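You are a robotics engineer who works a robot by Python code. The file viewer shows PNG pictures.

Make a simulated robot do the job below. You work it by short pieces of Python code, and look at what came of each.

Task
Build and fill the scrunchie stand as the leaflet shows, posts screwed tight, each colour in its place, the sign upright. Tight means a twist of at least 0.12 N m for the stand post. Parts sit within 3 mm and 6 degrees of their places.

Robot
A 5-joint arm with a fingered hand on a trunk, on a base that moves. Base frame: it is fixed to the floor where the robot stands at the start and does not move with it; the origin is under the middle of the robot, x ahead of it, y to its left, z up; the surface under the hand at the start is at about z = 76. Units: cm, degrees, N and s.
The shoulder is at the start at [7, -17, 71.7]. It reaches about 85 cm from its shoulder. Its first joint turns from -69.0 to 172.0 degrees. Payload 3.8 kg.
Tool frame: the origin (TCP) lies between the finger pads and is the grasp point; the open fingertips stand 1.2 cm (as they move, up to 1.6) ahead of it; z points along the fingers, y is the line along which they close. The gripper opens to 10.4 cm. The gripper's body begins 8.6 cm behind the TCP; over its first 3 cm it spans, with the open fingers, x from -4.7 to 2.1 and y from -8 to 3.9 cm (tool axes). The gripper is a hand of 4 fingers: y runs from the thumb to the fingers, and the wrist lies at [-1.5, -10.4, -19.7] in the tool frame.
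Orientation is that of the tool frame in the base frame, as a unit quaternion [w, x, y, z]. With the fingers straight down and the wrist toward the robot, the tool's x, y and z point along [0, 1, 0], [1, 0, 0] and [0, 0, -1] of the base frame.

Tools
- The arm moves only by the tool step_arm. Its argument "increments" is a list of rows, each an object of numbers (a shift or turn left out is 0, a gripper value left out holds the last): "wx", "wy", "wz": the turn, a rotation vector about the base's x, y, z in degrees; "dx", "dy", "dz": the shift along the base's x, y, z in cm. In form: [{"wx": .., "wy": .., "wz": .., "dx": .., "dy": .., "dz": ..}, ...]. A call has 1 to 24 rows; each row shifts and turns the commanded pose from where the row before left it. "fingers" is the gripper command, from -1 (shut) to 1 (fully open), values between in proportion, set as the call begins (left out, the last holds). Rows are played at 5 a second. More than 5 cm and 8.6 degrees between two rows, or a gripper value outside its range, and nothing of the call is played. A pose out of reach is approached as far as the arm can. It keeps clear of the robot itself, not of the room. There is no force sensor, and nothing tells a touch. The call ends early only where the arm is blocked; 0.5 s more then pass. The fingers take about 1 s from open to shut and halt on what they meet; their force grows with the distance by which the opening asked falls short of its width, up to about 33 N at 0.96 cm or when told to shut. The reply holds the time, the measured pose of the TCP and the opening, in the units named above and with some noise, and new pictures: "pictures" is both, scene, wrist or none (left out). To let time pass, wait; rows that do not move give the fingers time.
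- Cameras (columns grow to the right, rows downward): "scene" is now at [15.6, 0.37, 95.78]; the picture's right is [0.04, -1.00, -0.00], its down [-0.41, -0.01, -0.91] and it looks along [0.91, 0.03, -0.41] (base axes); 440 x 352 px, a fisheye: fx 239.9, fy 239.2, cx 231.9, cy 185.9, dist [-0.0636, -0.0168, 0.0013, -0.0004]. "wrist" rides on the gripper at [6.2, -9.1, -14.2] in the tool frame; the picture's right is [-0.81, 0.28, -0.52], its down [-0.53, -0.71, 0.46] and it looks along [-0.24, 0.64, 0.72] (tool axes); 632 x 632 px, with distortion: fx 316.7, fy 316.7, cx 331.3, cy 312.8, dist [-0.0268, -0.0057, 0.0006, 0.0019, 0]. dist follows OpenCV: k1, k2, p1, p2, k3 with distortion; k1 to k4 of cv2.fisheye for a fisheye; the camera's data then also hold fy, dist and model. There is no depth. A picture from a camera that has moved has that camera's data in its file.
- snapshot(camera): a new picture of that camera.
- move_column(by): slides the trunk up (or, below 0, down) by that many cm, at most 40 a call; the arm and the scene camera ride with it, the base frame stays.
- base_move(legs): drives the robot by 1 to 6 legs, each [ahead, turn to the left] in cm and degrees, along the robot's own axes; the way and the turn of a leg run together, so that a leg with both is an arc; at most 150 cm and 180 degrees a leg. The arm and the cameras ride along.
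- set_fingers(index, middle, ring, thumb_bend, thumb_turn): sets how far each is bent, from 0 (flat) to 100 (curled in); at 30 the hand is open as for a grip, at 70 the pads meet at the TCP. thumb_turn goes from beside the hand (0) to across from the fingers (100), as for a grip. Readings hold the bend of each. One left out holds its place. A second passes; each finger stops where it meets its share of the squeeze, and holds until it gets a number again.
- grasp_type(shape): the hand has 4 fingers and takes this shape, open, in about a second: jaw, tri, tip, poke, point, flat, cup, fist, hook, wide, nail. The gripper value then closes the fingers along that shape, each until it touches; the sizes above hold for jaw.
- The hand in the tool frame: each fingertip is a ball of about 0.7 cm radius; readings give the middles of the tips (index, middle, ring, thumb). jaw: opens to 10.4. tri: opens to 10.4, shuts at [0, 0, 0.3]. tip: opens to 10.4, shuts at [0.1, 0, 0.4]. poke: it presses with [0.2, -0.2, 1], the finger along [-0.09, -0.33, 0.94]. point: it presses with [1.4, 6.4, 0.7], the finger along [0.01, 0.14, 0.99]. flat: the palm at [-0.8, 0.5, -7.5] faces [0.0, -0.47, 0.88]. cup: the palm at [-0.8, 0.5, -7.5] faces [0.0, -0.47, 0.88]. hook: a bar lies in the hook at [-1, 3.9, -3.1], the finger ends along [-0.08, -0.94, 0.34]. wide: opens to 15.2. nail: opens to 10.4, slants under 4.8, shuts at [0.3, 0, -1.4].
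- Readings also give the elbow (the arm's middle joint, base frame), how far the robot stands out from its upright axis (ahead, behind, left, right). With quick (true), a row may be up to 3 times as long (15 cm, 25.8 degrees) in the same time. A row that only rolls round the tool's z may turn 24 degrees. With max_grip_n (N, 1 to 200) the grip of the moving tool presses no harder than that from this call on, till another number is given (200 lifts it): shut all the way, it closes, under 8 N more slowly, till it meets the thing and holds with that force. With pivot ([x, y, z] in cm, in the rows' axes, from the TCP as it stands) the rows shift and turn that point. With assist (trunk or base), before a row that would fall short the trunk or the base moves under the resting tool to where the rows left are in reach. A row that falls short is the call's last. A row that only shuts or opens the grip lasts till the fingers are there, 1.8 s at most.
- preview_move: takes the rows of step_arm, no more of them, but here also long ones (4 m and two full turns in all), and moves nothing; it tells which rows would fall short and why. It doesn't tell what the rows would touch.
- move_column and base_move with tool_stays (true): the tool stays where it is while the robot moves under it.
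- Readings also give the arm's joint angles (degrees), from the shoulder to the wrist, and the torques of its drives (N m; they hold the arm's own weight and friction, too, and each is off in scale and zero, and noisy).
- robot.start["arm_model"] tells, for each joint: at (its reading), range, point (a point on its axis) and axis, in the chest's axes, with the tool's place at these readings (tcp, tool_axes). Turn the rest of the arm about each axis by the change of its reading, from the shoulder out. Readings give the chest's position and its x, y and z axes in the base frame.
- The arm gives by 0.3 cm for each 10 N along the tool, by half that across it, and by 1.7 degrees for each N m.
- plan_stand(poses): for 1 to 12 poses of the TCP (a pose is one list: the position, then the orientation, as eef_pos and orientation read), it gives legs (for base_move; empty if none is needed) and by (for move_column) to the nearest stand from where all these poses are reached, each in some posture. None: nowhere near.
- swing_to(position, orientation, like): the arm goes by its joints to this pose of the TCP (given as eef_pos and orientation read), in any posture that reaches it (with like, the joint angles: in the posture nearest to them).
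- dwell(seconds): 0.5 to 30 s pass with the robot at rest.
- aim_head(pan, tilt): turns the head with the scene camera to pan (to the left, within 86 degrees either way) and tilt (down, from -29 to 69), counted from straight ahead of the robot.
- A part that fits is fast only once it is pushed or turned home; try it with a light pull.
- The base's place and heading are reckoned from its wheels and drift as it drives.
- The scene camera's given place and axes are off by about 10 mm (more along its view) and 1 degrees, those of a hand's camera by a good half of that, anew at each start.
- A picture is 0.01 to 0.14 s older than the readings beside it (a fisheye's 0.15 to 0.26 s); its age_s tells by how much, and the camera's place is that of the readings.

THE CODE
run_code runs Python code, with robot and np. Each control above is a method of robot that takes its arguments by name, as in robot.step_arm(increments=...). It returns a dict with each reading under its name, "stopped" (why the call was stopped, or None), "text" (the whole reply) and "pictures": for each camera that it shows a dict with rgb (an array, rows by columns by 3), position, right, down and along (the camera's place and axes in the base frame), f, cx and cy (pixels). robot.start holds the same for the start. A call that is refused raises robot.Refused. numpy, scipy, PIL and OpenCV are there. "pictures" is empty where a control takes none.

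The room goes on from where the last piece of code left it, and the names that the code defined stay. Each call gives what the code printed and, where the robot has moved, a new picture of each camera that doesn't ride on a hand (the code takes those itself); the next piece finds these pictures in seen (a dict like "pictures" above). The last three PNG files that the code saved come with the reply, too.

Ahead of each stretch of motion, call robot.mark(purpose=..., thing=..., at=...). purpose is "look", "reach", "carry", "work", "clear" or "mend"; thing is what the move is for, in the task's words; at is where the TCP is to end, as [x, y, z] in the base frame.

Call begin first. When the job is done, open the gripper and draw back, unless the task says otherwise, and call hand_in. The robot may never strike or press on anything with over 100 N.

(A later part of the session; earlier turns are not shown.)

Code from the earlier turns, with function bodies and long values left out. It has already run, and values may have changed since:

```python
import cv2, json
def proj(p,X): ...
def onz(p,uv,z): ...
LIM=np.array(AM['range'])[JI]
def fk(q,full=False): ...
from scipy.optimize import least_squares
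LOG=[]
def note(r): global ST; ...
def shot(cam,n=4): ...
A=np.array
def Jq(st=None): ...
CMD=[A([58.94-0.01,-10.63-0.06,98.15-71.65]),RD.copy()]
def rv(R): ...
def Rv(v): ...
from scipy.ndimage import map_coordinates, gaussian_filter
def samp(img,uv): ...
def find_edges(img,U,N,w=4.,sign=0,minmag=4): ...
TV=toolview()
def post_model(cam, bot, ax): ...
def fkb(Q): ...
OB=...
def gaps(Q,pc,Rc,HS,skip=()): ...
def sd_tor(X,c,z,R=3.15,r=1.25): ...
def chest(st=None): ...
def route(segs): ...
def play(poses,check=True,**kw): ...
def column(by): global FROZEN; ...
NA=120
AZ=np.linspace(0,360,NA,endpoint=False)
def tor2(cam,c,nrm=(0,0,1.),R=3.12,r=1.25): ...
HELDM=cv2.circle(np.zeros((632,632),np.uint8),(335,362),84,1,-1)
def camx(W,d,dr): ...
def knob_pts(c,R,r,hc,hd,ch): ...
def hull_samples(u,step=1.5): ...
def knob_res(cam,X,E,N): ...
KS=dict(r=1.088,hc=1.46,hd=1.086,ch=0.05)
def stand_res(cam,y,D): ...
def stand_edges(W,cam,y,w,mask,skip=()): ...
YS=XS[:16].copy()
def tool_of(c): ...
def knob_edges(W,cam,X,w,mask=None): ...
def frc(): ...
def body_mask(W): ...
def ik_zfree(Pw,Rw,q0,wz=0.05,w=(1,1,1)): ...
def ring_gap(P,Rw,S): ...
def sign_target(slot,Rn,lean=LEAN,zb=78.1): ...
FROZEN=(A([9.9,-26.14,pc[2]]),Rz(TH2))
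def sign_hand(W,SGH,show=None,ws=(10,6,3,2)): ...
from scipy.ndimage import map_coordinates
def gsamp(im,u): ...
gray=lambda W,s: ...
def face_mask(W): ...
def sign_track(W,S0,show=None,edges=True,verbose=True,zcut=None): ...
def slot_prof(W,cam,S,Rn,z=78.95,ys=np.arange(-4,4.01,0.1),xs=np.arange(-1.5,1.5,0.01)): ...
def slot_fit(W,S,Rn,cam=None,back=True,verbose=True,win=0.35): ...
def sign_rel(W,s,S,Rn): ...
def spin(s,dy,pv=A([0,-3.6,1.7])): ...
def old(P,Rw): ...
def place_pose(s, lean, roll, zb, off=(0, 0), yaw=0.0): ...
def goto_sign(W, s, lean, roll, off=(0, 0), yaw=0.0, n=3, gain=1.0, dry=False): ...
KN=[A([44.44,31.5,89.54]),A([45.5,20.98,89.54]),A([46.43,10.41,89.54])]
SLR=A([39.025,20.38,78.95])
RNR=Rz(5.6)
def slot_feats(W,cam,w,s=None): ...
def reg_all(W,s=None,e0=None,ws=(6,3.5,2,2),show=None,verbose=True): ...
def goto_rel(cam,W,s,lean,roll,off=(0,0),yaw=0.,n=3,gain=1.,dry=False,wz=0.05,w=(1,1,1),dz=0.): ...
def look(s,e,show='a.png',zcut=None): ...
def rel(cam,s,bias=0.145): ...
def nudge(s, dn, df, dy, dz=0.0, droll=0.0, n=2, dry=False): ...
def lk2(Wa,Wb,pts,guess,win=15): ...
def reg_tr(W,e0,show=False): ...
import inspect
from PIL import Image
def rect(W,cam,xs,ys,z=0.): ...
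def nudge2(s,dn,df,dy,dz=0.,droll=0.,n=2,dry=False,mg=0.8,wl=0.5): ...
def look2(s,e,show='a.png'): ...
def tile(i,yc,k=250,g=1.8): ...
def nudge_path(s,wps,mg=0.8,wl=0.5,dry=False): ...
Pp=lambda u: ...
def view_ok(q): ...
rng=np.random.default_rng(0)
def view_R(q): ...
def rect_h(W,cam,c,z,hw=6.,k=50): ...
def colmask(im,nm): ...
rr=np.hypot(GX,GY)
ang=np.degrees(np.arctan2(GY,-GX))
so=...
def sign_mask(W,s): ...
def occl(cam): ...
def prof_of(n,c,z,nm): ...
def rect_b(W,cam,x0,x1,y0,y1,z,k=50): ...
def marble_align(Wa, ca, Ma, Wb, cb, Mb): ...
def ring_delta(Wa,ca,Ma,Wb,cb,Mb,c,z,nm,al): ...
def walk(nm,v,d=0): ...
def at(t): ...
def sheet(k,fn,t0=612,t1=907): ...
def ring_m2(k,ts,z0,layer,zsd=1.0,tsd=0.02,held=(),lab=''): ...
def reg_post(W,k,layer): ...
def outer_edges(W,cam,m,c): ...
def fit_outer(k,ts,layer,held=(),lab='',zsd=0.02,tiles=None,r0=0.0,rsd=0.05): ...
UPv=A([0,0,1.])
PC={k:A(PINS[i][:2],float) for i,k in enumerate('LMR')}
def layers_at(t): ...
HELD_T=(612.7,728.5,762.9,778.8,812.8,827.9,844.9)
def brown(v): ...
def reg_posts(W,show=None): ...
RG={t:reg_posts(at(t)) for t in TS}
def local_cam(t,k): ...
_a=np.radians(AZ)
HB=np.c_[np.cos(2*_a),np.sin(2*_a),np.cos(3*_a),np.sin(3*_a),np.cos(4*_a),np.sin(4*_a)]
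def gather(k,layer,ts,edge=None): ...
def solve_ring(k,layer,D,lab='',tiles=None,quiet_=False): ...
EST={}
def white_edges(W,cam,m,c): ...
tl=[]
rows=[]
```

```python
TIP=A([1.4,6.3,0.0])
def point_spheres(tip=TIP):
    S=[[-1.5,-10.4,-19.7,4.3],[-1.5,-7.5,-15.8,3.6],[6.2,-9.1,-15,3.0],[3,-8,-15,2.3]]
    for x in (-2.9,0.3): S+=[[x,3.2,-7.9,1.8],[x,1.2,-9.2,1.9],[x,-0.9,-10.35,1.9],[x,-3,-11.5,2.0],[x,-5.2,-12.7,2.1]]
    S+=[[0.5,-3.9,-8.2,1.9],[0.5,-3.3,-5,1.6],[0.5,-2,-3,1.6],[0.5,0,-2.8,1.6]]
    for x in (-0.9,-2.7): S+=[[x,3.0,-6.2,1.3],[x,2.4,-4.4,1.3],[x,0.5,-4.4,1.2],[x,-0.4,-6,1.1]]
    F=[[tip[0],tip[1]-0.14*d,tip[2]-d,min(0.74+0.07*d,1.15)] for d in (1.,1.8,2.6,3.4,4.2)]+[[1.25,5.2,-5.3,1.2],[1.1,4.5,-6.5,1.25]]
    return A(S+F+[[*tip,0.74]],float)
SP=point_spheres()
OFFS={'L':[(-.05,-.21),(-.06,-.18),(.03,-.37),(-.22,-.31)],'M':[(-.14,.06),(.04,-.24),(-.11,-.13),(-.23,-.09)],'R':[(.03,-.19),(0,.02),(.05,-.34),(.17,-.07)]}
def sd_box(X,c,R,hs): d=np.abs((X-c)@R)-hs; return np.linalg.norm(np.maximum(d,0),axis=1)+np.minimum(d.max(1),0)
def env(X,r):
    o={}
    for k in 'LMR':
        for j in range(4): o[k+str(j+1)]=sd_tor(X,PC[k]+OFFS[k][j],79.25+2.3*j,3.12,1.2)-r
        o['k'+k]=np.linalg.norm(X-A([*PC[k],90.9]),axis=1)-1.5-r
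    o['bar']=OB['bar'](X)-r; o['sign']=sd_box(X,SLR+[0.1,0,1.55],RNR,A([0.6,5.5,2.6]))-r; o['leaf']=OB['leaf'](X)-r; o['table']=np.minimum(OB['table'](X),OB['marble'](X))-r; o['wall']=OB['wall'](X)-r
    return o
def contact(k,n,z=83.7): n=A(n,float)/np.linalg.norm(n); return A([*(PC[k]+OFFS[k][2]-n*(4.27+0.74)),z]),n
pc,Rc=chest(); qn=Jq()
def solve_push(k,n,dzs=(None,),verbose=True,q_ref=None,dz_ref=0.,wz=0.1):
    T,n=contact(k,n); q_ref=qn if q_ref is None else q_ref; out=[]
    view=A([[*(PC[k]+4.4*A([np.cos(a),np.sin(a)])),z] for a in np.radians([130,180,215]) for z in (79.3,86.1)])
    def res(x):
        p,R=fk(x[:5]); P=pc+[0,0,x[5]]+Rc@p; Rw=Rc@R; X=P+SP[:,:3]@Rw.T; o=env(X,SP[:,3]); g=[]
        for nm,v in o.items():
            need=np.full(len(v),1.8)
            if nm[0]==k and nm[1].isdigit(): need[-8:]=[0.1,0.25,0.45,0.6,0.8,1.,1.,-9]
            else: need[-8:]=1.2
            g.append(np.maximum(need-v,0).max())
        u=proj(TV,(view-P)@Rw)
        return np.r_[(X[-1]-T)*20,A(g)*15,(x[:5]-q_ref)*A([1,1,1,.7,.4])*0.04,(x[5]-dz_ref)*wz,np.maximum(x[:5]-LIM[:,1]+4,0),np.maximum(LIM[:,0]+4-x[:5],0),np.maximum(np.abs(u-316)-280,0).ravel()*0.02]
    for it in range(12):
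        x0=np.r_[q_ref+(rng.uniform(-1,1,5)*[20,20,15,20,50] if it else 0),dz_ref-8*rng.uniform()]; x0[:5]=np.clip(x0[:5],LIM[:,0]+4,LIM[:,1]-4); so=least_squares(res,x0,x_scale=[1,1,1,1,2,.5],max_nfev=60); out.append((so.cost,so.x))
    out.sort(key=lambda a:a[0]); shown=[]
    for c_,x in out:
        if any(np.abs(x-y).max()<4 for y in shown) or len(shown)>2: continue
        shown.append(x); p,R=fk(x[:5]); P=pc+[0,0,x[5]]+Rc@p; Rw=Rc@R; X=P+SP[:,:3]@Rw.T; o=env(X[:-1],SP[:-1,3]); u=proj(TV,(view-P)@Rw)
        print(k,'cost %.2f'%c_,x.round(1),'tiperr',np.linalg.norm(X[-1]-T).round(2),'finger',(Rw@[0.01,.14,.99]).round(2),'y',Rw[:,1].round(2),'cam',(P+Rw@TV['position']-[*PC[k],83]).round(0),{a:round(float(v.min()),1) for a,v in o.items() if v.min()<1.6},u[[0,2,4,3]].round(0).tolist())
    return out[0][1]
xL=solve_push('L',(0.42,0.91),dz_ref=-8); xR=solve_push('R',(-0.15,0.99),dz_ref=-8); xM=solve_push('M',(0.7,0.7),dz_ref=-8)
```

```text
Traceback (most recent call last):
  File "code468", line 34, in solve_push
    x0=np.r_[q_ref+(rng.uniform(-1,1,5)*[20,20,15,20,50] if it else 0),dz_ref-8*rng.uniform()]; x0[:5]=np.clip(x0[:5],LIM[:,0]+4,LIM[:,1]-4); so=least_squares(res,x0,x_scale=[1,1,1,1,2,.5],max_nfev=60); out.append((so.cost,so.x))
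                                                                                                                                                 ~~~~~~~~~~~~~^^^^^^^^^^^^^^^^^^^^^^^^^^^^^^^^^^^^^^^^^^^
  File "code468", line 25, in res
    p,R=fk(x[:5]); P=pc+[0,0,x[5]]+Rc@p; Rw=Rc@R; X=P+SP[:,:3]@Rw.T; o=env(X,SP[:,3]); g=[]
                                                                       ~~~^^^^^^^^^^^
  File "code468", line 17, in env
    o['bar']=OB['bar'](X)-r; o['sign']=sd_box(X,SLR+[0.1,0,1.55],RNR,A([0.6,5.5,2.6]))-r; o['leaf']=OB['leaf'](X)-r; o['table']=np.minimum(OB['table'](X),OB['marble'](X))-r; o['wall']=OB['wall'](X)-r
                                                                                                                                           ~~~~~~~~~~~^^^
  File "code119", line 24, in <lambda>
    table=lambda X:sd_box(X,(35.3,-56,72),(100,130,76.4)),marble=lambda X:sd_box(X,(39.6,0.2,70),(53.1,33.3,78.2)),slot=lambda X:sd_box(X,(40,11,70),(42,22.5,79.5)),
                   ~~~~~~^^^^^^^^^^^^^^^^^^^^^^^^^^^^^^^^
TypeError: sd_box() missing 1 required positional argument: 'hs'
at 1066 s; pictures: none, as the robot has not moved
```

```python
def sd_obox(X,c,R,hs): d=np.abs((X-c)@R)-hs; return np.linalg.norm(np.maximum(d,0),axis=1)+np.minimum(d.max(1),0)
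def sd_box(X,lo,hi): lo,hi=A(lo,float),A(hi,float); return sd_obox(X,(lo+hi)/2,np.eye(3),(hi-lo)/2)
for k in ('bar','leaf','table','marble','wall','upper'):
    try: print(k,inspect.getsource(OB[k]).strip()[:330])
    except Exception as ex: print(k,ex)
print({k:OB[k](A([[42.,27.,84.],[45.44,21,91.]])).round(1).tolist() for k in OB})
MARB=A([*PC['M'],77.1])+RNR@A([-0.9,0,0])
def env(X,r):
    o={}
    for k in 'LMR':
        for j in range(4): o[k+str(j+1)]=sd_tor(X,PC[k]+OFFS[k][j],79.25+2.3*j,3.12,1.2)-r
        o['k'+k]=np.linalg.norm(X-A([*PC[k],90.9]),axis=1)-1.5-r
    o['bar']=sd_obox(X,A([*PC['M'],89.02]),RNR,A([1.45,13.15,0.55]))-r; o['sign']=sd_obox(X,SLR+[0.1,0,1.55],RNR,A([0.6,5.5,2.6]))-r; o['leaf']=OB['leaf'](X)-r; o['table']=np.minimum(X[:,2]-76.4+np.maximum(33-X[:,0],0),sd_obox(X,MARB,RNR,A([7.5,17,1.05])))-r; o['wall']=OB['wall'](X)-r
    return o
xL=solve_push('L',(0.42,0.91),dz_ref=-8); xR=solve_push('R',(-0.15,0.99),dz_ref=-8); xM=solve_push('M',(0.7,0.7),dz_ref=-8)
```

```text
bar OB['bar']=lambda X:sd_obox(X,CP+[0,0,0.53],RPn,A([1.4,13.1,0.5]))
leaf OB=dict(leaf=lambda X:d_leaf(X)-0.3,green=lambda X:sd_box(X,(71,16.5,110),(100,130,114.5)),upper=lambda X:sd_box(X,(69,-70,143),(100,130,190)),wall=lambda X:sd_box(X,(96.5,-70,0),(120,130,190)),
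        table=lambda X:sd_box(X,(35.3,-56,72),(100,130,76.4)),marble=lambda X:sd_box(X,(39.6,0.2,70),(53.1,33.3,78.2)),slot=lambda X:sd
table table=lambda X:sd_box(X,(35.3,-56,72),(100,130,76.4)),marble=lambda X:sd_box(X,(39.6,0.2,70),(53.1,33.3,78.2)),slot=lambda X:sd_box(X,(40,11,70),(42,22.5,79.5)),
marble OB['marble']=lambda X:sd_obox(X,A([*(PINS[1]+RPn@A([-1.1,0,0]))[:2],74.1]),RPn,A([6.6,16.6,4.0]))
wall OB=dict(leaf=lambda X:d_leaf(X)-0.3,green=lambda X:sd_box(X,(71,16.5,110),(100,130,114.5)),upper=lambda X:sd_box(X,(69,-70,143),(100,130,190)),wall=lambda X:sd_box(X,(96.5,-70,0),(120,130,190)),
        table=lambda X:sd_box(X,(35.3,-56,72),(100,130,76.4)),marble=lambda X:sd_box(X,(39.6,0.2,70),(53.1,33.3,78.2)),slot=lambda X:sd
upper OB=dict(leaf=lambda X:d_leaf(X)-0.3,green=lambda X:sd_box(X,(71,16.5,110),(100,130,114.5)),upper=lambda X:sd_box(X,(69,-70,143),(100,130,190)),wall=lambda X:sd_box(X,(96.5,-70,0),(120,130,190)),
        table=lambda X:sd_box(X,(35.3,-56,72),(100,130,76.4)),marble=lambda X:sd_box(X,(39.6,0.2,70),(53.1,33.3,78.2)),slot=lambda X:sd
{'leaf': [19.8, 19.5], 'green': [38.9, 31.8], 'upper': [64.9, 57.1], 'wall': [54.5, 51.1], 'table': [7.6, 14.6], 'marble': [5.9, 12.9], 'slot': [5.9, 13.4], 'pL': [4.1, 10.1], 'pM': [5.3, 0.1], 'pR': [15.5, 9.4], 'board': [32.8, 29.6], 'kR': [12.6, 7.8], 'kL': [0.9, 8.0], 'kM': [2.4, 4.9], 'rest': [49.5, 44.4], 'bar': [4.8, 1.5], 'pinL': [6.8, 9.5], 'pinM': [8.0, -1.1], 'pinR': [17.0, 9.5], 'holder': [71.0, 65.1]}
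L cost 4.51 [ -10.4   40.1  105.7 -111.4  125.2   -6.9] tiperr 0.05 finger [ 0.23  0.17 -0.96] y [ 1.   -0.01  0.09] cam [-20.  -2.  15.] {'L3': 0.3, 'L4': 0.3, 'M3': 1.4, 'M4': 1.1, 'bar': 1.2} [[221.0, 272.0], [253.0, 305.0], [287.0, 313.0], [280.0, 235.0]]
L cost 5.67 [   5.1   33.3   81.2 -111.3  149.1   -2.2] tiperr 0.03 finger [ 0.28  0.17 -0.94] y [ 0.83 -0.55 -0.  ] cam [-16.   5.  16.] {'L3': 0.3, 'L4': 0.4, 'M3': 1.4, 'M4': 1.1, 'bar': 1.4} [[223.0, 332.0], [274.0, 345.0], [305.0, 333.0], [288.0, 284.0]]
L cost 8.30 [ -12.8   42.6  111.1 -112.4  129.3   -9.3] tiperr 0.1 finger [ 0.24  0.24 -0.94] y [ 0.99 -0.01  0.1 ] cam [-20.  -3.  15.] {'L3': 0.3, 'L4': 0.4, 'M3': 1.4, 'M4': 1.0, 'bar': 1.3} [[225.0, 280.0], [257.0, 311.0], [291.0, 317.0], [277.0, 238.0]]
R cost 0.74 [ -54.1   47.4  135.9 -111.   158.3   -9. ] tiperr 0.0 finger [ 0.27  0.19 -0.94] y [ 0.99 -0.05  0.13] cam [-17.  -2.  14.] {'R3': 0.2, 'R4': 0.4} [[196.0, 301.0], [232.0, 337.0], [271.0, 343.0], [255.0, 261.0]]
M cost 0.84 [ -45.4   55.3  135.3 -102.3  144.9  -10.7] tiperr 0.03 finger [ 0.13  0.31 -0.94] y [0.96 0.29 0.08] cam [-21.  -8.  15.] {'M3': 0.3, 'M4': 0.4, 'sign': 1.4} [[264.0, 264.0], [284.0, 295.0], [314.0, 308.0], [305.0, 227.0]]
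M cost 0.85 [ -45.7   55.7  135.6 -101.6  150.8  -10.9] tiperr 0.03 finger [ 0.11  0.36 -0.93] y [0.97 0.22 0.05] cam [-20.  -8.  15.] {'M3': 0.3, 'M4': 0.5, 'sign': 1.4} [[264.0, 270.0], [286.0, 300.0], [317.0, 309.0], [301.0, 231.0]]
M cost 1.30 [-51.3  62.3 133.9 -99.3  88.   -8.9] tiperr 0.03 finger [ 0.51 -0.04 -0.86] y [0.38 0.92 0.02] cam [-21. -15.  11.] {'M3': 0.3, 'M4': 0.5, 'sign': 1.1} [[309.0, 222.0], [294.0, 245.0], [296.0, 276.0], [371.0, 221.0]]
at 1066 s; pictures: none, as the robot has not moved
```

```python
Wa,ca,ma=local_cam(733.5,'M'); Wb,cb,mb=local_cam(746.9,'M')
cb2=marble_align(Wa,ca,body_mask(Wa),Wb,cb,body_mask(Wb))
Ia,Ib=rect_h(Wa,ca,PC['M'],81.9),rect_h(Wb,cb2,PC['M'],81.9); yl=lambda I:(I[...,0]>I[...,2]*2.2)&(I[...,1]>I[...,2]*1.8)&(I[...,0]>I[...,1])&(I[...,0]>60)
m=cv2.erode(yl(Ia).astype(np.uint8),np.ones((21,21),np.uint8))>0; m&=(ang>5)&(ang<110); m=(cv2.dilate(m.astype(np.uint8),np.ones((35,35),np.uint8))>0)&(rr>2.6)&(ang>0)&(ang<95); ii,jj=np.nonzero(m); ii,jj=ii[::3],jj[::3]
for sg,x0 in ((10,[0.3,-0.4,0]),(3,None)):
    Fa,Fb=[gaussian_filter(np.log(I[...,0]+10)-0.5*np.log(I[...,2]+20),sg) for I in (Ia,Ib)]
    def rs(x):
        th=np.radians(x[2]); di,dj=ii-300,jj-300; d=map_coordinates(Fb,[300+di*np.cos(th)-dj*np.sin(th)-x[0]*50,300+di*np.sin(th)+dj*np.cos(th)-x[1]*50],order=1)-Fa[ii,jj]; return d-np.median(d)
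    so=least_squares(rs,x0 or so.x,x_scale=[.1,.1,1],jac='3-point',loss='soft_l1',f_scale=0.05); print('yellow re-seat shift',so.x.round(2),'-> now',(A([-0.3,0.26])+so.x[:2]).round(2),np.std(so.fun).round(3))
for dz in (0,-4,-7.5):
    print('dz',dz); xl=solve_push('L',(0.42,0.91),dz_ref=dz,wz=5); xr=solve_push('R',(-0.15,0.99),dz_ref=dz,wz=5)
```

```text
align [ 0.01  0.   -0.04 -0.01] 8820 mad 0.33
yellow re-seat shift [ 0.48 -0.31  0.05] -> now [ 0.18 -0.05] 0.056
yellow re-seat shift [ 0.43 -0.35 -0.73] -> now [ 0.13 -0.09] 0.076
dz 0
L cost 6.23 [   8.2   31.8   73.4 -107.9  153.8   -0. ] tiperr 0.02 finger [ 0.29  0.17 -0.94] y [ 0.77 -0.63 -0.03] cam [-14.   5.  17.] {'L3': 0.3, 'L4': 0.4, 'M3': 1.4, 'M4': 1.2, 'bar': 1.4} [[228.0, 343.0], [280.0, 351.0], [308.0, 335.0], [293.0, 292.0]]
L cost 14.35 [  -6.6   40.6   92.2 -100.9  -17.    -0.2] tiperr 0.11 finger [ 0.86 -0.25 -0.45] y [-0.05  0.64 -0.76] cam [-17. -14.  16.] {'L2': 1.5, 'L3': 0.2, 'L4': 0.8, 'bar': 1.6, 'sign': 1.4} [[407.0, 221.0], [378.0, 210.0], [349.0, 223.0], [428.0, 260.0]]
L cost 55.70 [-17.   38.1 101.2 -91.9 135.   -0.3] tiperr 0.32 finger [ 0.09  0.31 -0.95] y [ 1.    0.01 -0.05] cam [-18.  -5.  17.] {'L3': 0.4, 'L4': 0.5, 'M3': 1.5, 'M4': 0.7, 'bar': 0.9} [[234.0, 279.0], [264.0, 309.0], [298.0, 313.0], [272.0, 246.0]]
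R cost 1.14 [-51.8  40.7 121.9 -91.7 155.5  -0. ] tiperr 0.0 finger [ 0.13  0.18 -0.97] y [ 1.   -0.07 -0.03] cam [-15.  -2.  17.] {'R3': 0.2, 'R4': 0.4} [[200.0, 301.0], [235.0, 337.0], [273.0, 341.0], [251.0, 277.0]]
R cost 100.28 [-65.3  58.8 126.1 -83.9  32.8  -0.3] tiperr 0.47 finger [ 0.82 -0.12 -0.56] y [-0.17  0.73 -0.66] cam [-12. -18.  16.] {'R3': 0.1, 'R4': 0.3, 'bar': 1.2} [[403.0, 195.0], [377.0, 180.0], [349.0, 193.0], [441.0, 213.0]]
dz -4
L cost 5.74 [  -3.    35.9   94.1 -111.3  136.    -4. ] tiperr 0.05 finger [ 0.23  0.17 -0.96] y [ 0.96 -0.28  0.03] cam [-18.   1.  16.] {'L3': 0.3, 'L4': 0.3, 'M3': 1.4, 'M4': 1.1, 'bar': 1.2} [[217.0, 298.0], [260.0, 325.0], [294.0, 323.0], [280.0, 258.0]]
L cost 44.18 [ -16.5   43.6  107.1 -105.8   62.9   -4.2] tiperr 0.31 finger [ 0.48 -0.24 -0.84] y [ 0.61  0.79 -0.05] cam [-22. -10.  11.] {'L3': 0.3, 'L4': 0.1} [[292.0, 181.0], [278.0, 213.0], [283.0, 248.0], [360.0, 190.0]]
L cost 91.69 [-23.2  46.7 111.4 -99.1  69.4  -4.3] tiperr 0.46 finger [ 0.46 -0.13 -0.88] y [0.55 0.83 0.01] cam [-21. -13.  12.] {'L3': 0.5, 'L4': 0.3, 'M4': 1.3, 'bar': 1.4} [[289.0, 194.0], [276.0, 223.0], [283.0, 256.0], [353.0, 192.0]]
R cost 0.88 [-53.4  43.9 128.5 -99.9 157.3  -4. ] tiperr 0.0 finger [ 0.19  0.19 -0.96] y [ 1.   -0.06  0.04] cam [-16.  -2.  16.] {'R3': 0.2, 'R4': 0.4} [[198.0, 301.0], [234.0, 337.0], [272.0, 342.0], [253.0, 270.0]]
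R cost 72.50 [-65.8  61.3 132.7 -95.8  36.7  -4.3] tiperr 0.4 finger [ 0.86 -0.14 -0.49] y [-0.08  0.76 -0.64] cam [-13. -18.  14.] {'R3': 0.0, 'R4': 0.4, 'bar': 1.4} [[403.0, 187.0], [377.0, 173.0], [349.0, 188.0], [443.0, 214.0]]
dz -7.5
L cost 4.65 [ -10.8   40.6  106.9 -111.8  126.    -7.5] tiperr 0.05 finger [ 0.23  0.18 -0.96] y [ 1.   -0.01  0.09] cam [-20.  -2.  15.] {'L3': 0.3, 'L4': 0.3, 'M3': 1.4, 'M4': 1.1, 'bar': 1.2} [[221.0, 273.0], [253.0, 306.0], [288.0, 314.0], [280.0, 236.0]]
L cost 5.96 [  -8.1   46.1  104.5 -111.6  -21.1   -7.5] tiperr 0.03 finger [ 0.92 -0.18 -0.36] y [-0.03  0.63 -0.77] cam [-17. -15.  14.] {'L2': 1.4, 'L3': 0.2, 'L4': 0.9, 'sign': 1.2} [[409.0, 224.0], [382.0, 210.0], [352.0, 221.0], [429.0, 268.0]]
L cost 22.85 [ -16.2   42.6  110.9 -105.7  134.    -7.5] tiperr 0.18 finger [ 0.19  0.3  -0.93] y [1.   0.   0.05] cam [-19.  -4.  15.] {'L3': 0.3, 'L4': 0.4, 'M3': 1.4, 'M4': 0.8, 'bar': 1.2} [[231.0, 284.0], [261.0, 313.0], [295.0, 318.0], [274.0, 243.0]]
R cost 0.75 [ -54.    46.4  133.7 -107.7  158.2   -7.5] tiperr 0.0 finger [ 0.25  0.19 -0.95] y [ 0.99 -0.05  0.1 ] cam [-17.  -2.  14.] {'R3': 0.2, 'R4': 0.4} [[197.0, 301.0], [233.0, 337.0], [272.0, 343.0], [255.0, 264.0]]
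R cost 55.06 [ -66.    63.   137.6 -105.2   40.8   -7.6] tiperr 0.36 finger [ 0.88 -0.16 -0.44] y [-0.   0.8 -0.6] cam [-15. -17.  12.] {'R2': 1.6, 'R3': 0.0, 'R4': 0.5, 'bar': 1.6} [[401.0, 177.0], [375.0, 166.0], [347.0, 183.0], [444.0, 212.0]]
at 1066 s; pictures: none, as the robot has not moved
```

```python
xL=A([-10.8,40.6,106.9,-111.8,126.]); xR=A([-54.,46.4,133.7,-107.7,158.2])
pc,Rc=chest(); p,R=fk(Jq()); X=pc+[0,0,-7.5]+Rc@p+SP[:,:3]@(Rc@R).T; g={a:round(float(v.min()),1) for a,v in env(X,SP[:,3]).items() if v.min()<8}; print(g,X[-1].round(1))
for q in (Jq(),xL,xR):
    gg,_,_=gaps(A([q]),pc+[0,0,-7.5],Rc,SP); print({k:round(float(v[:,:7].min()),1) for k,v in gg.items() if v[:,:7].min()<15})
if min(list(g.values())+[9])>2.5:
    TL,nL=contact('L',(0.42,0.91)); p,R=fk(xL)
    robot.mark(purpose='mend',thing='left stack of scrunchies, to the middle of its post',at=[float(v) for v in (pc+[0,0,-7.5]+Rc@p).round(1)])
    note(robot.grasp_type(shape='point')); print(ST['bend'],A(ST['fingertips']).round(2))
    column(-7.5)
    WP0=shot('wrist',8); Image.fromarray(np.clip(WP0['rgbf'],0,255).astype(np.uint8)).resize((1264,1264),Image.LANCZOS).save('a.png'); print(A(ST['eef_pos']).round(1),Jq().round(1),ST['chest position'],FROZEN[0])
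```

```text
{'kL': 6.8} [39.  29.2 97.7]
{}
{'pM': 14.7, 'pR': 10.4, 'kR': 11.7, 'kM': 14.7, 'bar': 10.1, 'pinM': 13.5, 'pinR': 9.0}
{}
[25.0, 96.0, 98.0, 99.0, 60.0] [[ 1.4   6.81 -0.19]
 [-0.98 -0.81 -5.15]
 [-2.45 -1.04 -5.92]
 [ 1.84  3.33 -2.69]]
[34.1 25.8 95.6] [ -35.4   70.3  136.4 -104.1  146.7] [9.91, -26.03, 128.0] [  9.9        -26.14       128.02355319]
at 1069 s; pictures: scene, a.png
```

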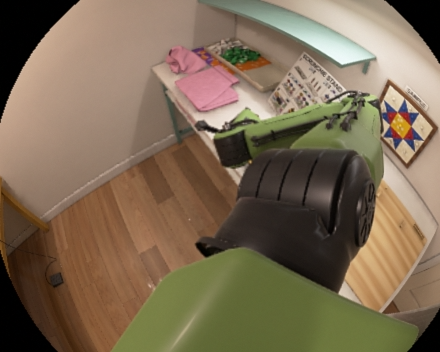

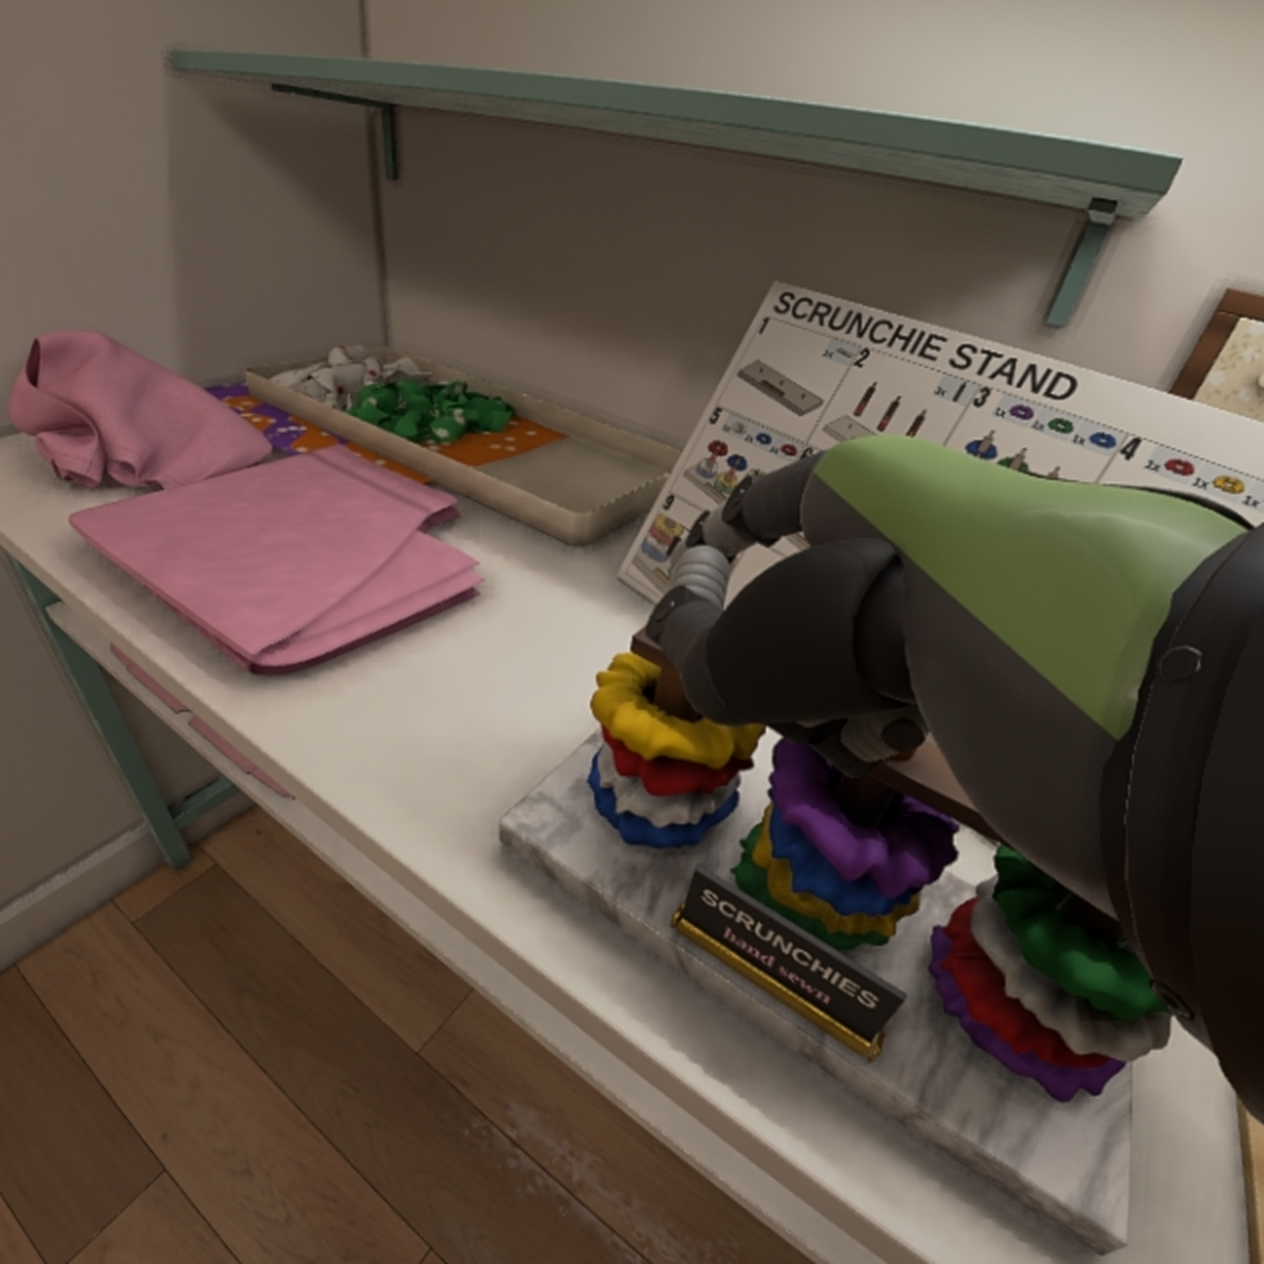

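```python
def point_spheres(tp):
    tip,th=tp[0],tp[3]; S=[[-1.5,-10.4,-19.7,4.3],[-1.5,-7.5,-15.8,3.6],[6.2,-9.1,-15,3.0],[3,-8,-15,2.3]]
    for x in (-2.9,0.3): S+=[[x,3.2,-7.9,1.8],[x,1.2,-9.2,1.9],[x,-0.9,-10.35,1.9],[x,-3,-11.5,2.0],[x,-5.2,-12.7,2.1]]
    S+=[[0.5,-3.5,-8.2,1.9],[1.0,-2.2,-5.5,1.8],[1.5,-0.6,-3.6,1.35],[1.75,1.4,-2.9,1.1],[*th,0.85]]
    for x in (-0.9,-2.7): S+=[[x,2.8,-6.2,1.3],[x,1.9,-4.4,1.3],[x,0.3,-4.2,1.1],[x,-0.8,-5.4,1.0]]
    F=[[tip[0],tip[1]-0.14*d,tip[2]-d,min(0.74+0.07*d,1.15)] for d in (1.,1.8,2.6,3.4,4.2)]+[[1.25,5.5,-5.4,1.2],[1.1,4.6,-6.5,1.25]]
    return A(S+F+[[*tip,0.74]],float)
SP=point_spheres(A(ST['fingertips'])); pc,Rc=chest()
im=np.array(Image.fromarray(np.clip(255*(np.clip(WP0['rgbf'],0,255)/200)**0.7,0,255).astype(np.uint8)[200:420,300:520]).resize((1100,1100),Image.BICUBIC))
for s_ in SP[14:]:
    u=proj(TV,s_[None,:3])[0]; r_=316.7*s_[3]/np.linalg.norm(s_[:3]-TV['position']); cv2.circle(im,(int((u[0]-299.5)*5),int((u[1]-199.5)*5)),int(r_*5),(0,255,255),1)
Image.fromarray(im).save('a.png')
qn=Jq(); xL=solve_push('L',(0.42,0.91),dz_ref=0,wz=5,q_ref=xL[:5])[:5]; xR=solve_push('R',(-0.15,0.99),dz_ref=0,wz=5,q_ref=xR[:5])[:5]
def tip_of(q): p,R=fk(q); return pc+Rc@(p+R@SP[-1,:3]),Rc@R
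def ik_tip(T,Rw,q0,wr=1.):
    def res(q): t,R=tip_of(q); return np.r_[(t-T)*30,np.degrees(rv(R@Rw.T))*0.3*wr,np.maximum(q-LIM[:,1]+2,0)*3,np.maximum(LIM[:,0]+2-q,0)*3]
    return least_squares(res,q0).x
def clear_of(Q,off=(0,0,0),thr=2.5):
    p,R,_=fkb(A(Q)); X=((p[:,None]+np.einsum('nij,kj->nki',R,SP[:,:3]))@Rc.T+pc+off); o=env(X.reshape(-1,3),np.tile(SP[:,3],len(X))); gg,_,_=gaps(A(Q),pc,Rc,SP)
    print('  clear',{a:round(float(v.min()),1) for a,v in o.items() if v.min()<thr},'arm',{k:round(float(v[:,:7].min()),1) for k,v in gg.items() if v[:,:7].min()<8}); return min(v.min() for v in o.values())
TL,nL=contact('L',(0.42,0.91)); RwL=tip_of(xL)[1]; fL=RwL@A([0.01,.14,.99])
qh=ik_tip(TL-A([*nL*0.7,0])-fL*5.5+[-0.5,0,0],RwL,xL); print(qh.round(1),tip_of(qh)[0].round(1))
qs=ik_zfree(pc+Rc@CMD[0],Rc@CMD[1],Jq(),wz=3)[0]; Q=[qs+(qh-qs)*f for f in np.linspace(0,1,25)]; clear_of(Q); print(A([tip_of(q)[0] for q in Q[::4]]).round(1))
```

```text
L cost 2.00 [ -12.2   41.4  108.  -111.1  122.1   -0. ] tiperr 0.05 finger [ 0.24  0.16 -0.96] y [0.99 0.07 0.11] cam [-20.  -3.  14.] {'L3': 0.3, 'L4': 0.3, 'M3': 1.4, 'M4': 1.1, 'bar': 1.2} [[223.0, 266.0], [251.0, 301.0], [285.0, 312.0], [282.0, 231.0]]
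L cost 5.80 [ -12.8   46.7  108.5 -112.    21.     0. ] tiperr 0.09 finger [ 0.75 -0.31 -0.58] y [ 0.25  0.89 -0.39] cam [-20. -14.  11.] {'L2': 1.5, 'L3': 0.1, 'L4': 0.4} [[358.0, 183.0], [330.0, 193.0], [313.0, 223.0], [410.0, 221.0]]
L cost 6.62 [  -4.5   44.7  100.7 -113.1  -28.7    0.1] tiperr 0.05 finger [ 0.92 -0.2  -0.34] y [-0.03  0.55 -0.84] cam [-17. -14.  15.] {'L2': 1.4, 'L3': 0.2, 'L4': 0.9, 'sign': 1.2} [[417.0, 233.0], [390.0, 216.0], [359.0, 224.0], [430.0, 277.0]]
R cost 18.49 [ -63.5   53.9  136.6 -101.3  141.2   -0.1] tiperr 0.17 finger [ 0.25  0.02 -0.97] y [0.93 0.36 0.1 ] cam [-18.  -6.  13.] {'R3': 0.2, 'R4': 0.2} [[203.0, 234.0], [217.0, 279.0], [249.0, 303.0], [265.0, 210.0]]
R cost 27.00 [ -58.7   49.9  135.6 -106.4  136.4   -0.1] tiperr 0.23 finger [ 0.29 -0.01 -0.96] y [0.94 0.32 0.13] cam [-19.  -5.  13.] {'R3': 0.2, 'R4': 0.1} [[200.0, 233.0], [215.0, 279.0], [248.0, 303.0], [269.0, 209.0]]
R cost 39.14 [ -64.4   62.1  137.1 -105.5   33.8   -0.1] tiperr 0.3 finger [ 0.9  -0.13 -0.41] y [-0.03  0.75 -0.66] cam [-14. -17.  13.] {'R2': 1.5, 'R3': -0.0, 'R4': 0.6} [[409.0, 186.0], [384.0, 172.0], [355.0, 186.0], [449.0, 223.0]]
[ -20.8   47.1  124.6 -113.1  128.8] [40.3 25.1 89. ]
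  clear {'M4': 2.5, 'bar': 2.1} arm {}
[[39.  29.2 97.8]
 [39.9 28.8 96.7]
 [40.6 28.2 95.4]
 [41.  27.5 93.9]
 [41.1 26.8 92.4]
 [40.9 26.  90.7]
 [40.3 25.1 89. ]]
at 1069 s; pictures: a.png
```

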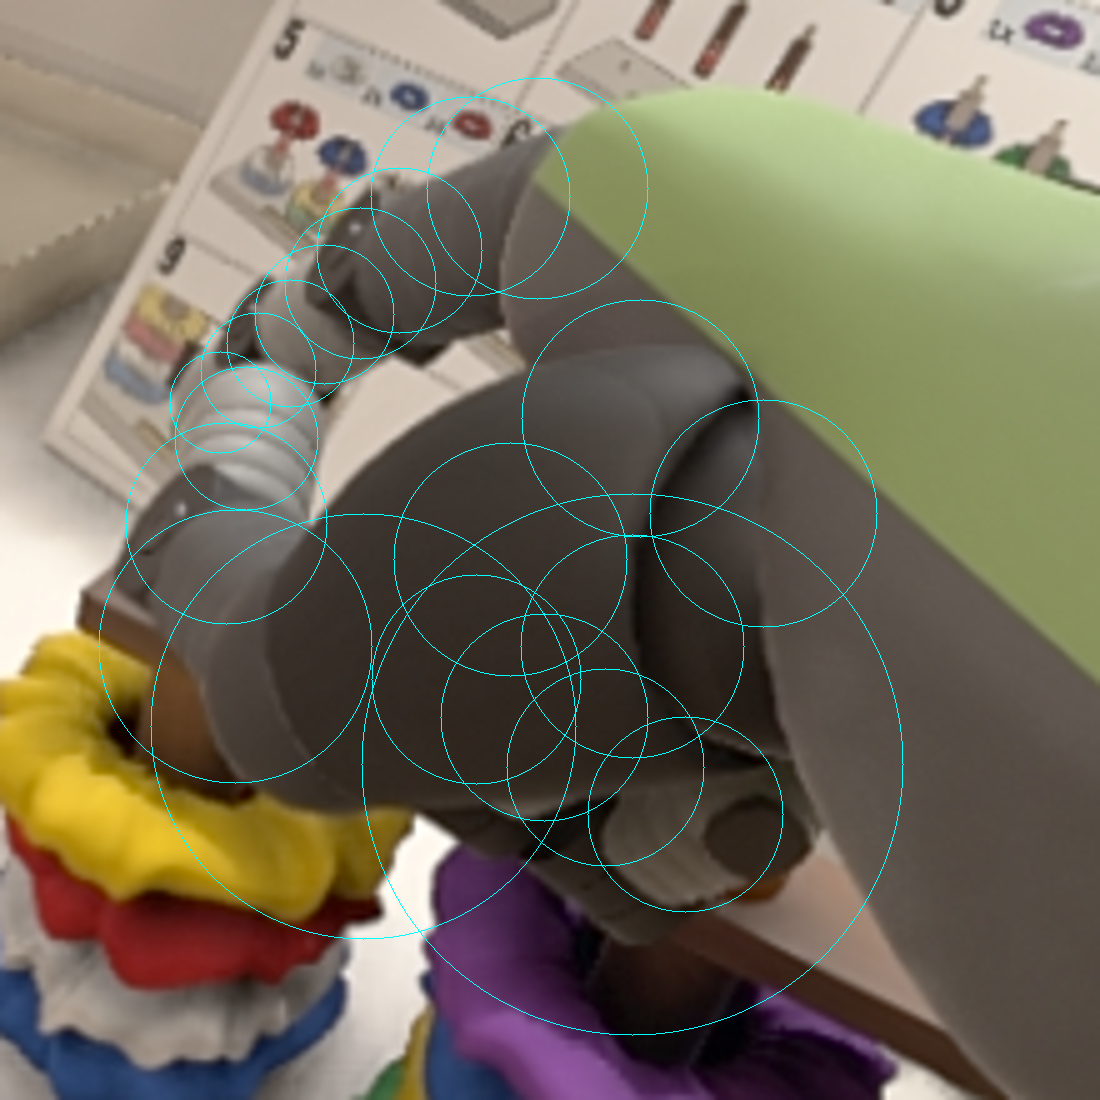

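```python
play(route([(Q,2.5)]))
def pt_mask(W):
    m=np.zeros((632,632),np.uint8); cv2.fillPoly(m,[A([[345,262],[365,238],[400,228],[420,214],[450,212],[632,250],[632,570],[585,535],[550,455],[500,425],[460,380],[430,392],[375,368],[345,355],[320,318],[322,300],[335,280]],np.int32)],1); return cv2.dilate(m,np.ones((7,7),np.uint8))
def reg_now(W,e0=None,show=None):
    m=pt_mask(W); e=np.zeros(6) if e0 is None else A(e0,float); sd=A([.3,.3,.12,.15,.15,.3]); KX=[knob_pts(k,np.eye(3),**KS) for k in KN]
    for w in (7,4,2,2):
        cam=camx(W,e[:3],e[3:]); Db=stand_edges(W,cam,YS,w,m,(0,1,2)); Dk=[knob_edges(W,cam,X,w,m) if (np.abs(proj(cam,X)-316)<400).all() else (None,None,np.zeros(1,bool)) for X in KX]
        def parts(y): c=camx(W,y[:3],y[3:]); return stand_res(c,YS,Db)+[knob_res(c,X,E[o],N[o]) if o.sum() else np.zeros(0) for X,(E,N,o) in zip(KX,Dk)]
        e=least_squares(lambda y:np.r_[np.concatenate(parts(y))/0.6,y/sd],e,loss='soft_l1').x
    cam=camx(W,e[:3],e[3:]); P,Rw=tool_of(cam); tp=A(W['st']['fingertips']); print('  reg',e.round(2),[(len(r),round(float(np.median(abs(r))),2)) for r in parts(e) if len(r)],'tip',(P+Rw@tp[0]).round(2),'fk tip',tip_of(Jq())[0].round(2))
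    if show:
        im=np.array(Image.fromarray(np.clip(255*(np.clip(W['rgbf'],0,255)/210)**0.8,0,255).astype(np.uint8)).resize((1264,1264),Image.LANCZOS))
        for X in KX:
            u=proj(cam,X)
            if (np.abs(u-316)<400).all():
                for v in hull_samples(u)[0][::3]: cv2.circle(im,(int(v[0]*2+1),int(v[1]*2+1)),1,(0,255,255),-1)
        for y in np.linspace(-5,5,12): v=proj(cam,(SLR+RNR@A([-0.34,y,0]))[None])[0]; cv2.circle(im,(int(v[0]*2+1),int(v[1]*2+1)),1,(255,0,255),-1)
        Image.fromarray(im).save(show)
    return cam,e
WP1=shot('wrist',8); cP1,eP1=reg_now(WP1,show='a.png'); print(frc(),Jq().round(1),A(ST['fingertips']).round(2))
```

```text
reg [-0.61 -0.06  0.14 -0.03  0.01 -0.05] [(15, 0.11), (12, 0.21), (8, 0.28), (58, 0.25)] tip [39.58 25.11 89.06] fk tip [40.08 25.06 88.99]
[-0.2  0.3  1.2] [ -20.7   46.9  124.9 -113.3  128.6] [[ 1.33  6.18  0.02]
 [-0.99 -0.72 -5.77]
 [-2.5  -0.97 -6.2 ]
 [ 1.77  3.   -2.63]]
at 1071 s; pictures: scene, a.png
```

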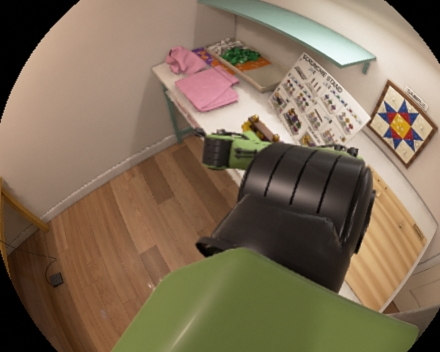

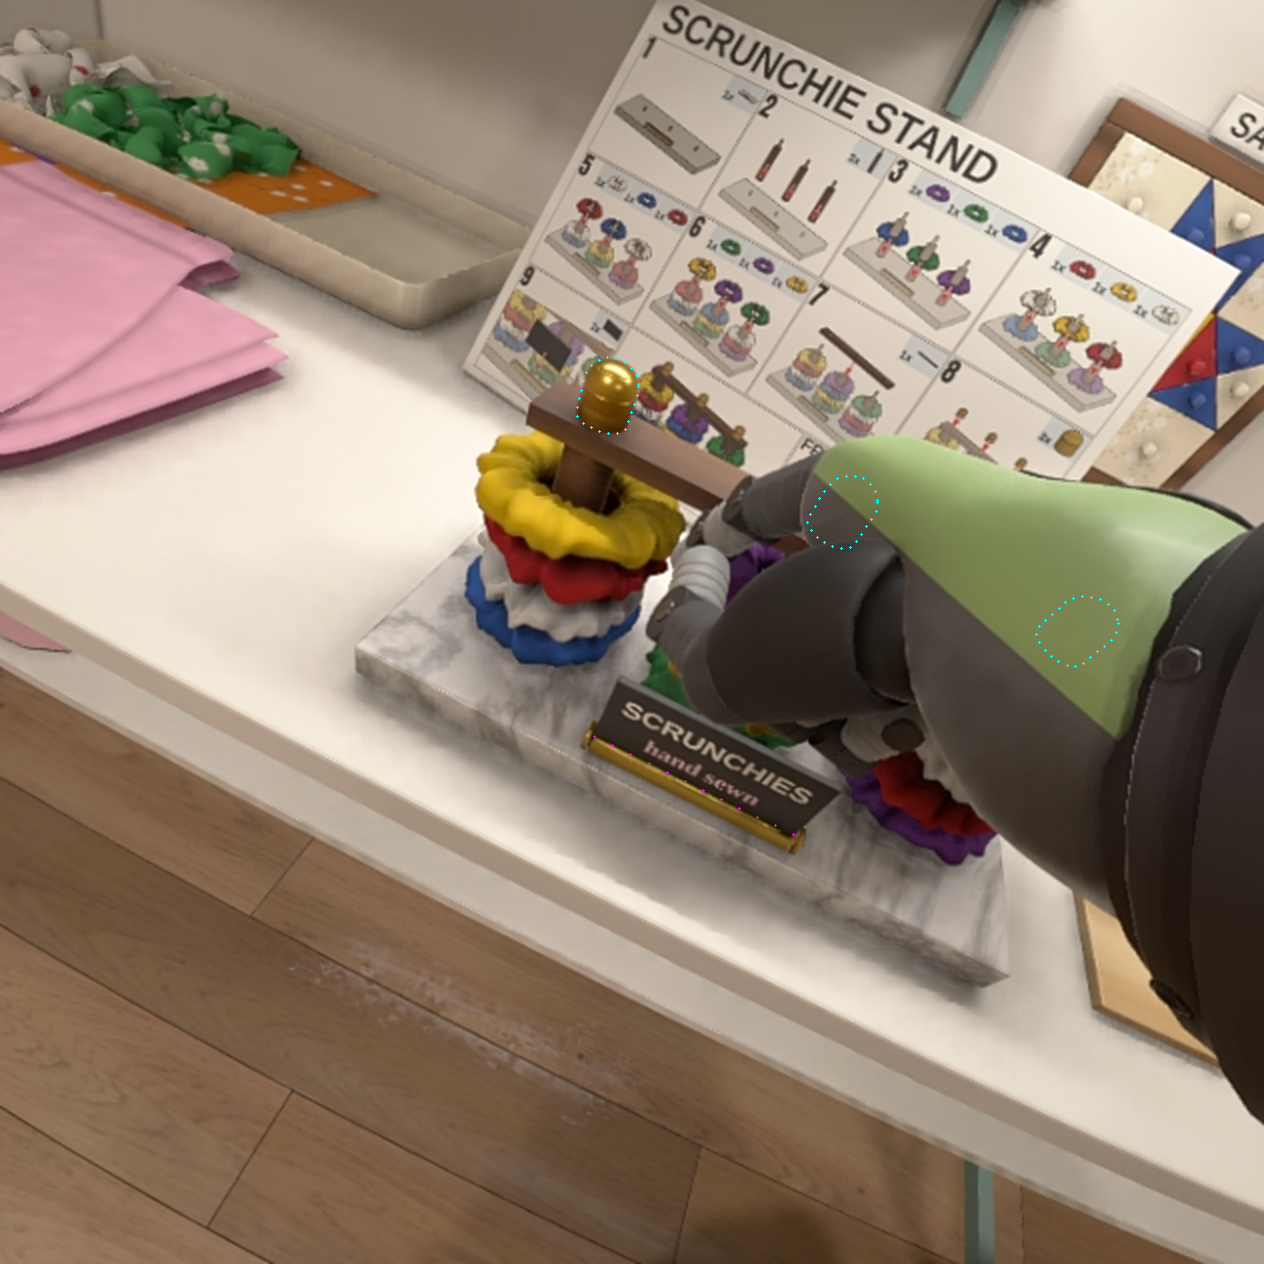

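```python
SP=point_spheres(A(ST['fingertips'])); P,Rw=tool_of(cP1); qc=ik_zfree(pc+Rc@CMD[0],Rc@CMD[1],Jq(),wz=3)[0]
OFFT=P+Rw@SP[-1,:3]-tip_of(qc)[0]; print('off',OFFT.round(2))
def tip_path(q0,T1,Rw1,n=8,via=None):
    T0,Rw0=tip_of(q0); Q=[q0]
    for f in np.linspace(0,1,n+1)[1:]:
        T=T0+(T1-T0)*f+(0 if via is None else A(via)*4*f*(1-f)); Q.append(ik_tip(T,Rv(rv(Rw1@Rw0.T)*f)@Rw0,Q[-1]))
    return Q
Q=tip_path(qc,TL-A([*nL*0.55,0])-OFFT,RwL,8,via=[-0.15,-0.05,0]); g=clear_of(Q,OFFT); t_,R_=tip_of(Q[-1]); print(Q[-1].round(1),(t_+OFFT).round(2),TL.round(2),'finger',(R_@[0.01,.14,.99]).round(2))
if g>0.3:
    play(route([(Q,1.2)]))
    WP2=shot('wrist',10); cP2,eP2=reg_now(WP2,eP1,show='a.png'); print(frc(),Jq().round(1),A(ST['fingertips']).round(2))
```

```text
off [-0.68 -0.02  0.09]
  clear {'L2': 1.4, 'L3': 0.5, 'L4': 0.8, 'M2': 1.9, 'M3': 1.1, 'M4': 0.8, 'bar': 1.5, 'sign': 2.0} arm {}
[ -13.5   41.9  108.4 -110.7  123. ] [42.13 26.12 83.7 ] [42.36 26.62 83.7 ] finger [ 0.25  0.16 -0.96]
  reg [-0.42 -0.    0.02 -0.23  0.08  0.49] [(18, 0.36), (18, 0.42), (5, 0.14), (88, 0.28), (31, 0.79)] tip [42.4  26.15 83.51] fk tip [42.64 26.03 83.59]
[ 0.3 -0.2  1.9] [ -13.9   41.8  108.9 -110.5  123.4] [[ 1.33  6.18  0.02]
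 [-0.99 -0.72 -5.77]
 [-2.5  -0.97 -6.2 ]
 [ 1.77  3.   -2.63]]
at 1073 s; pictures: scene, a.png
```

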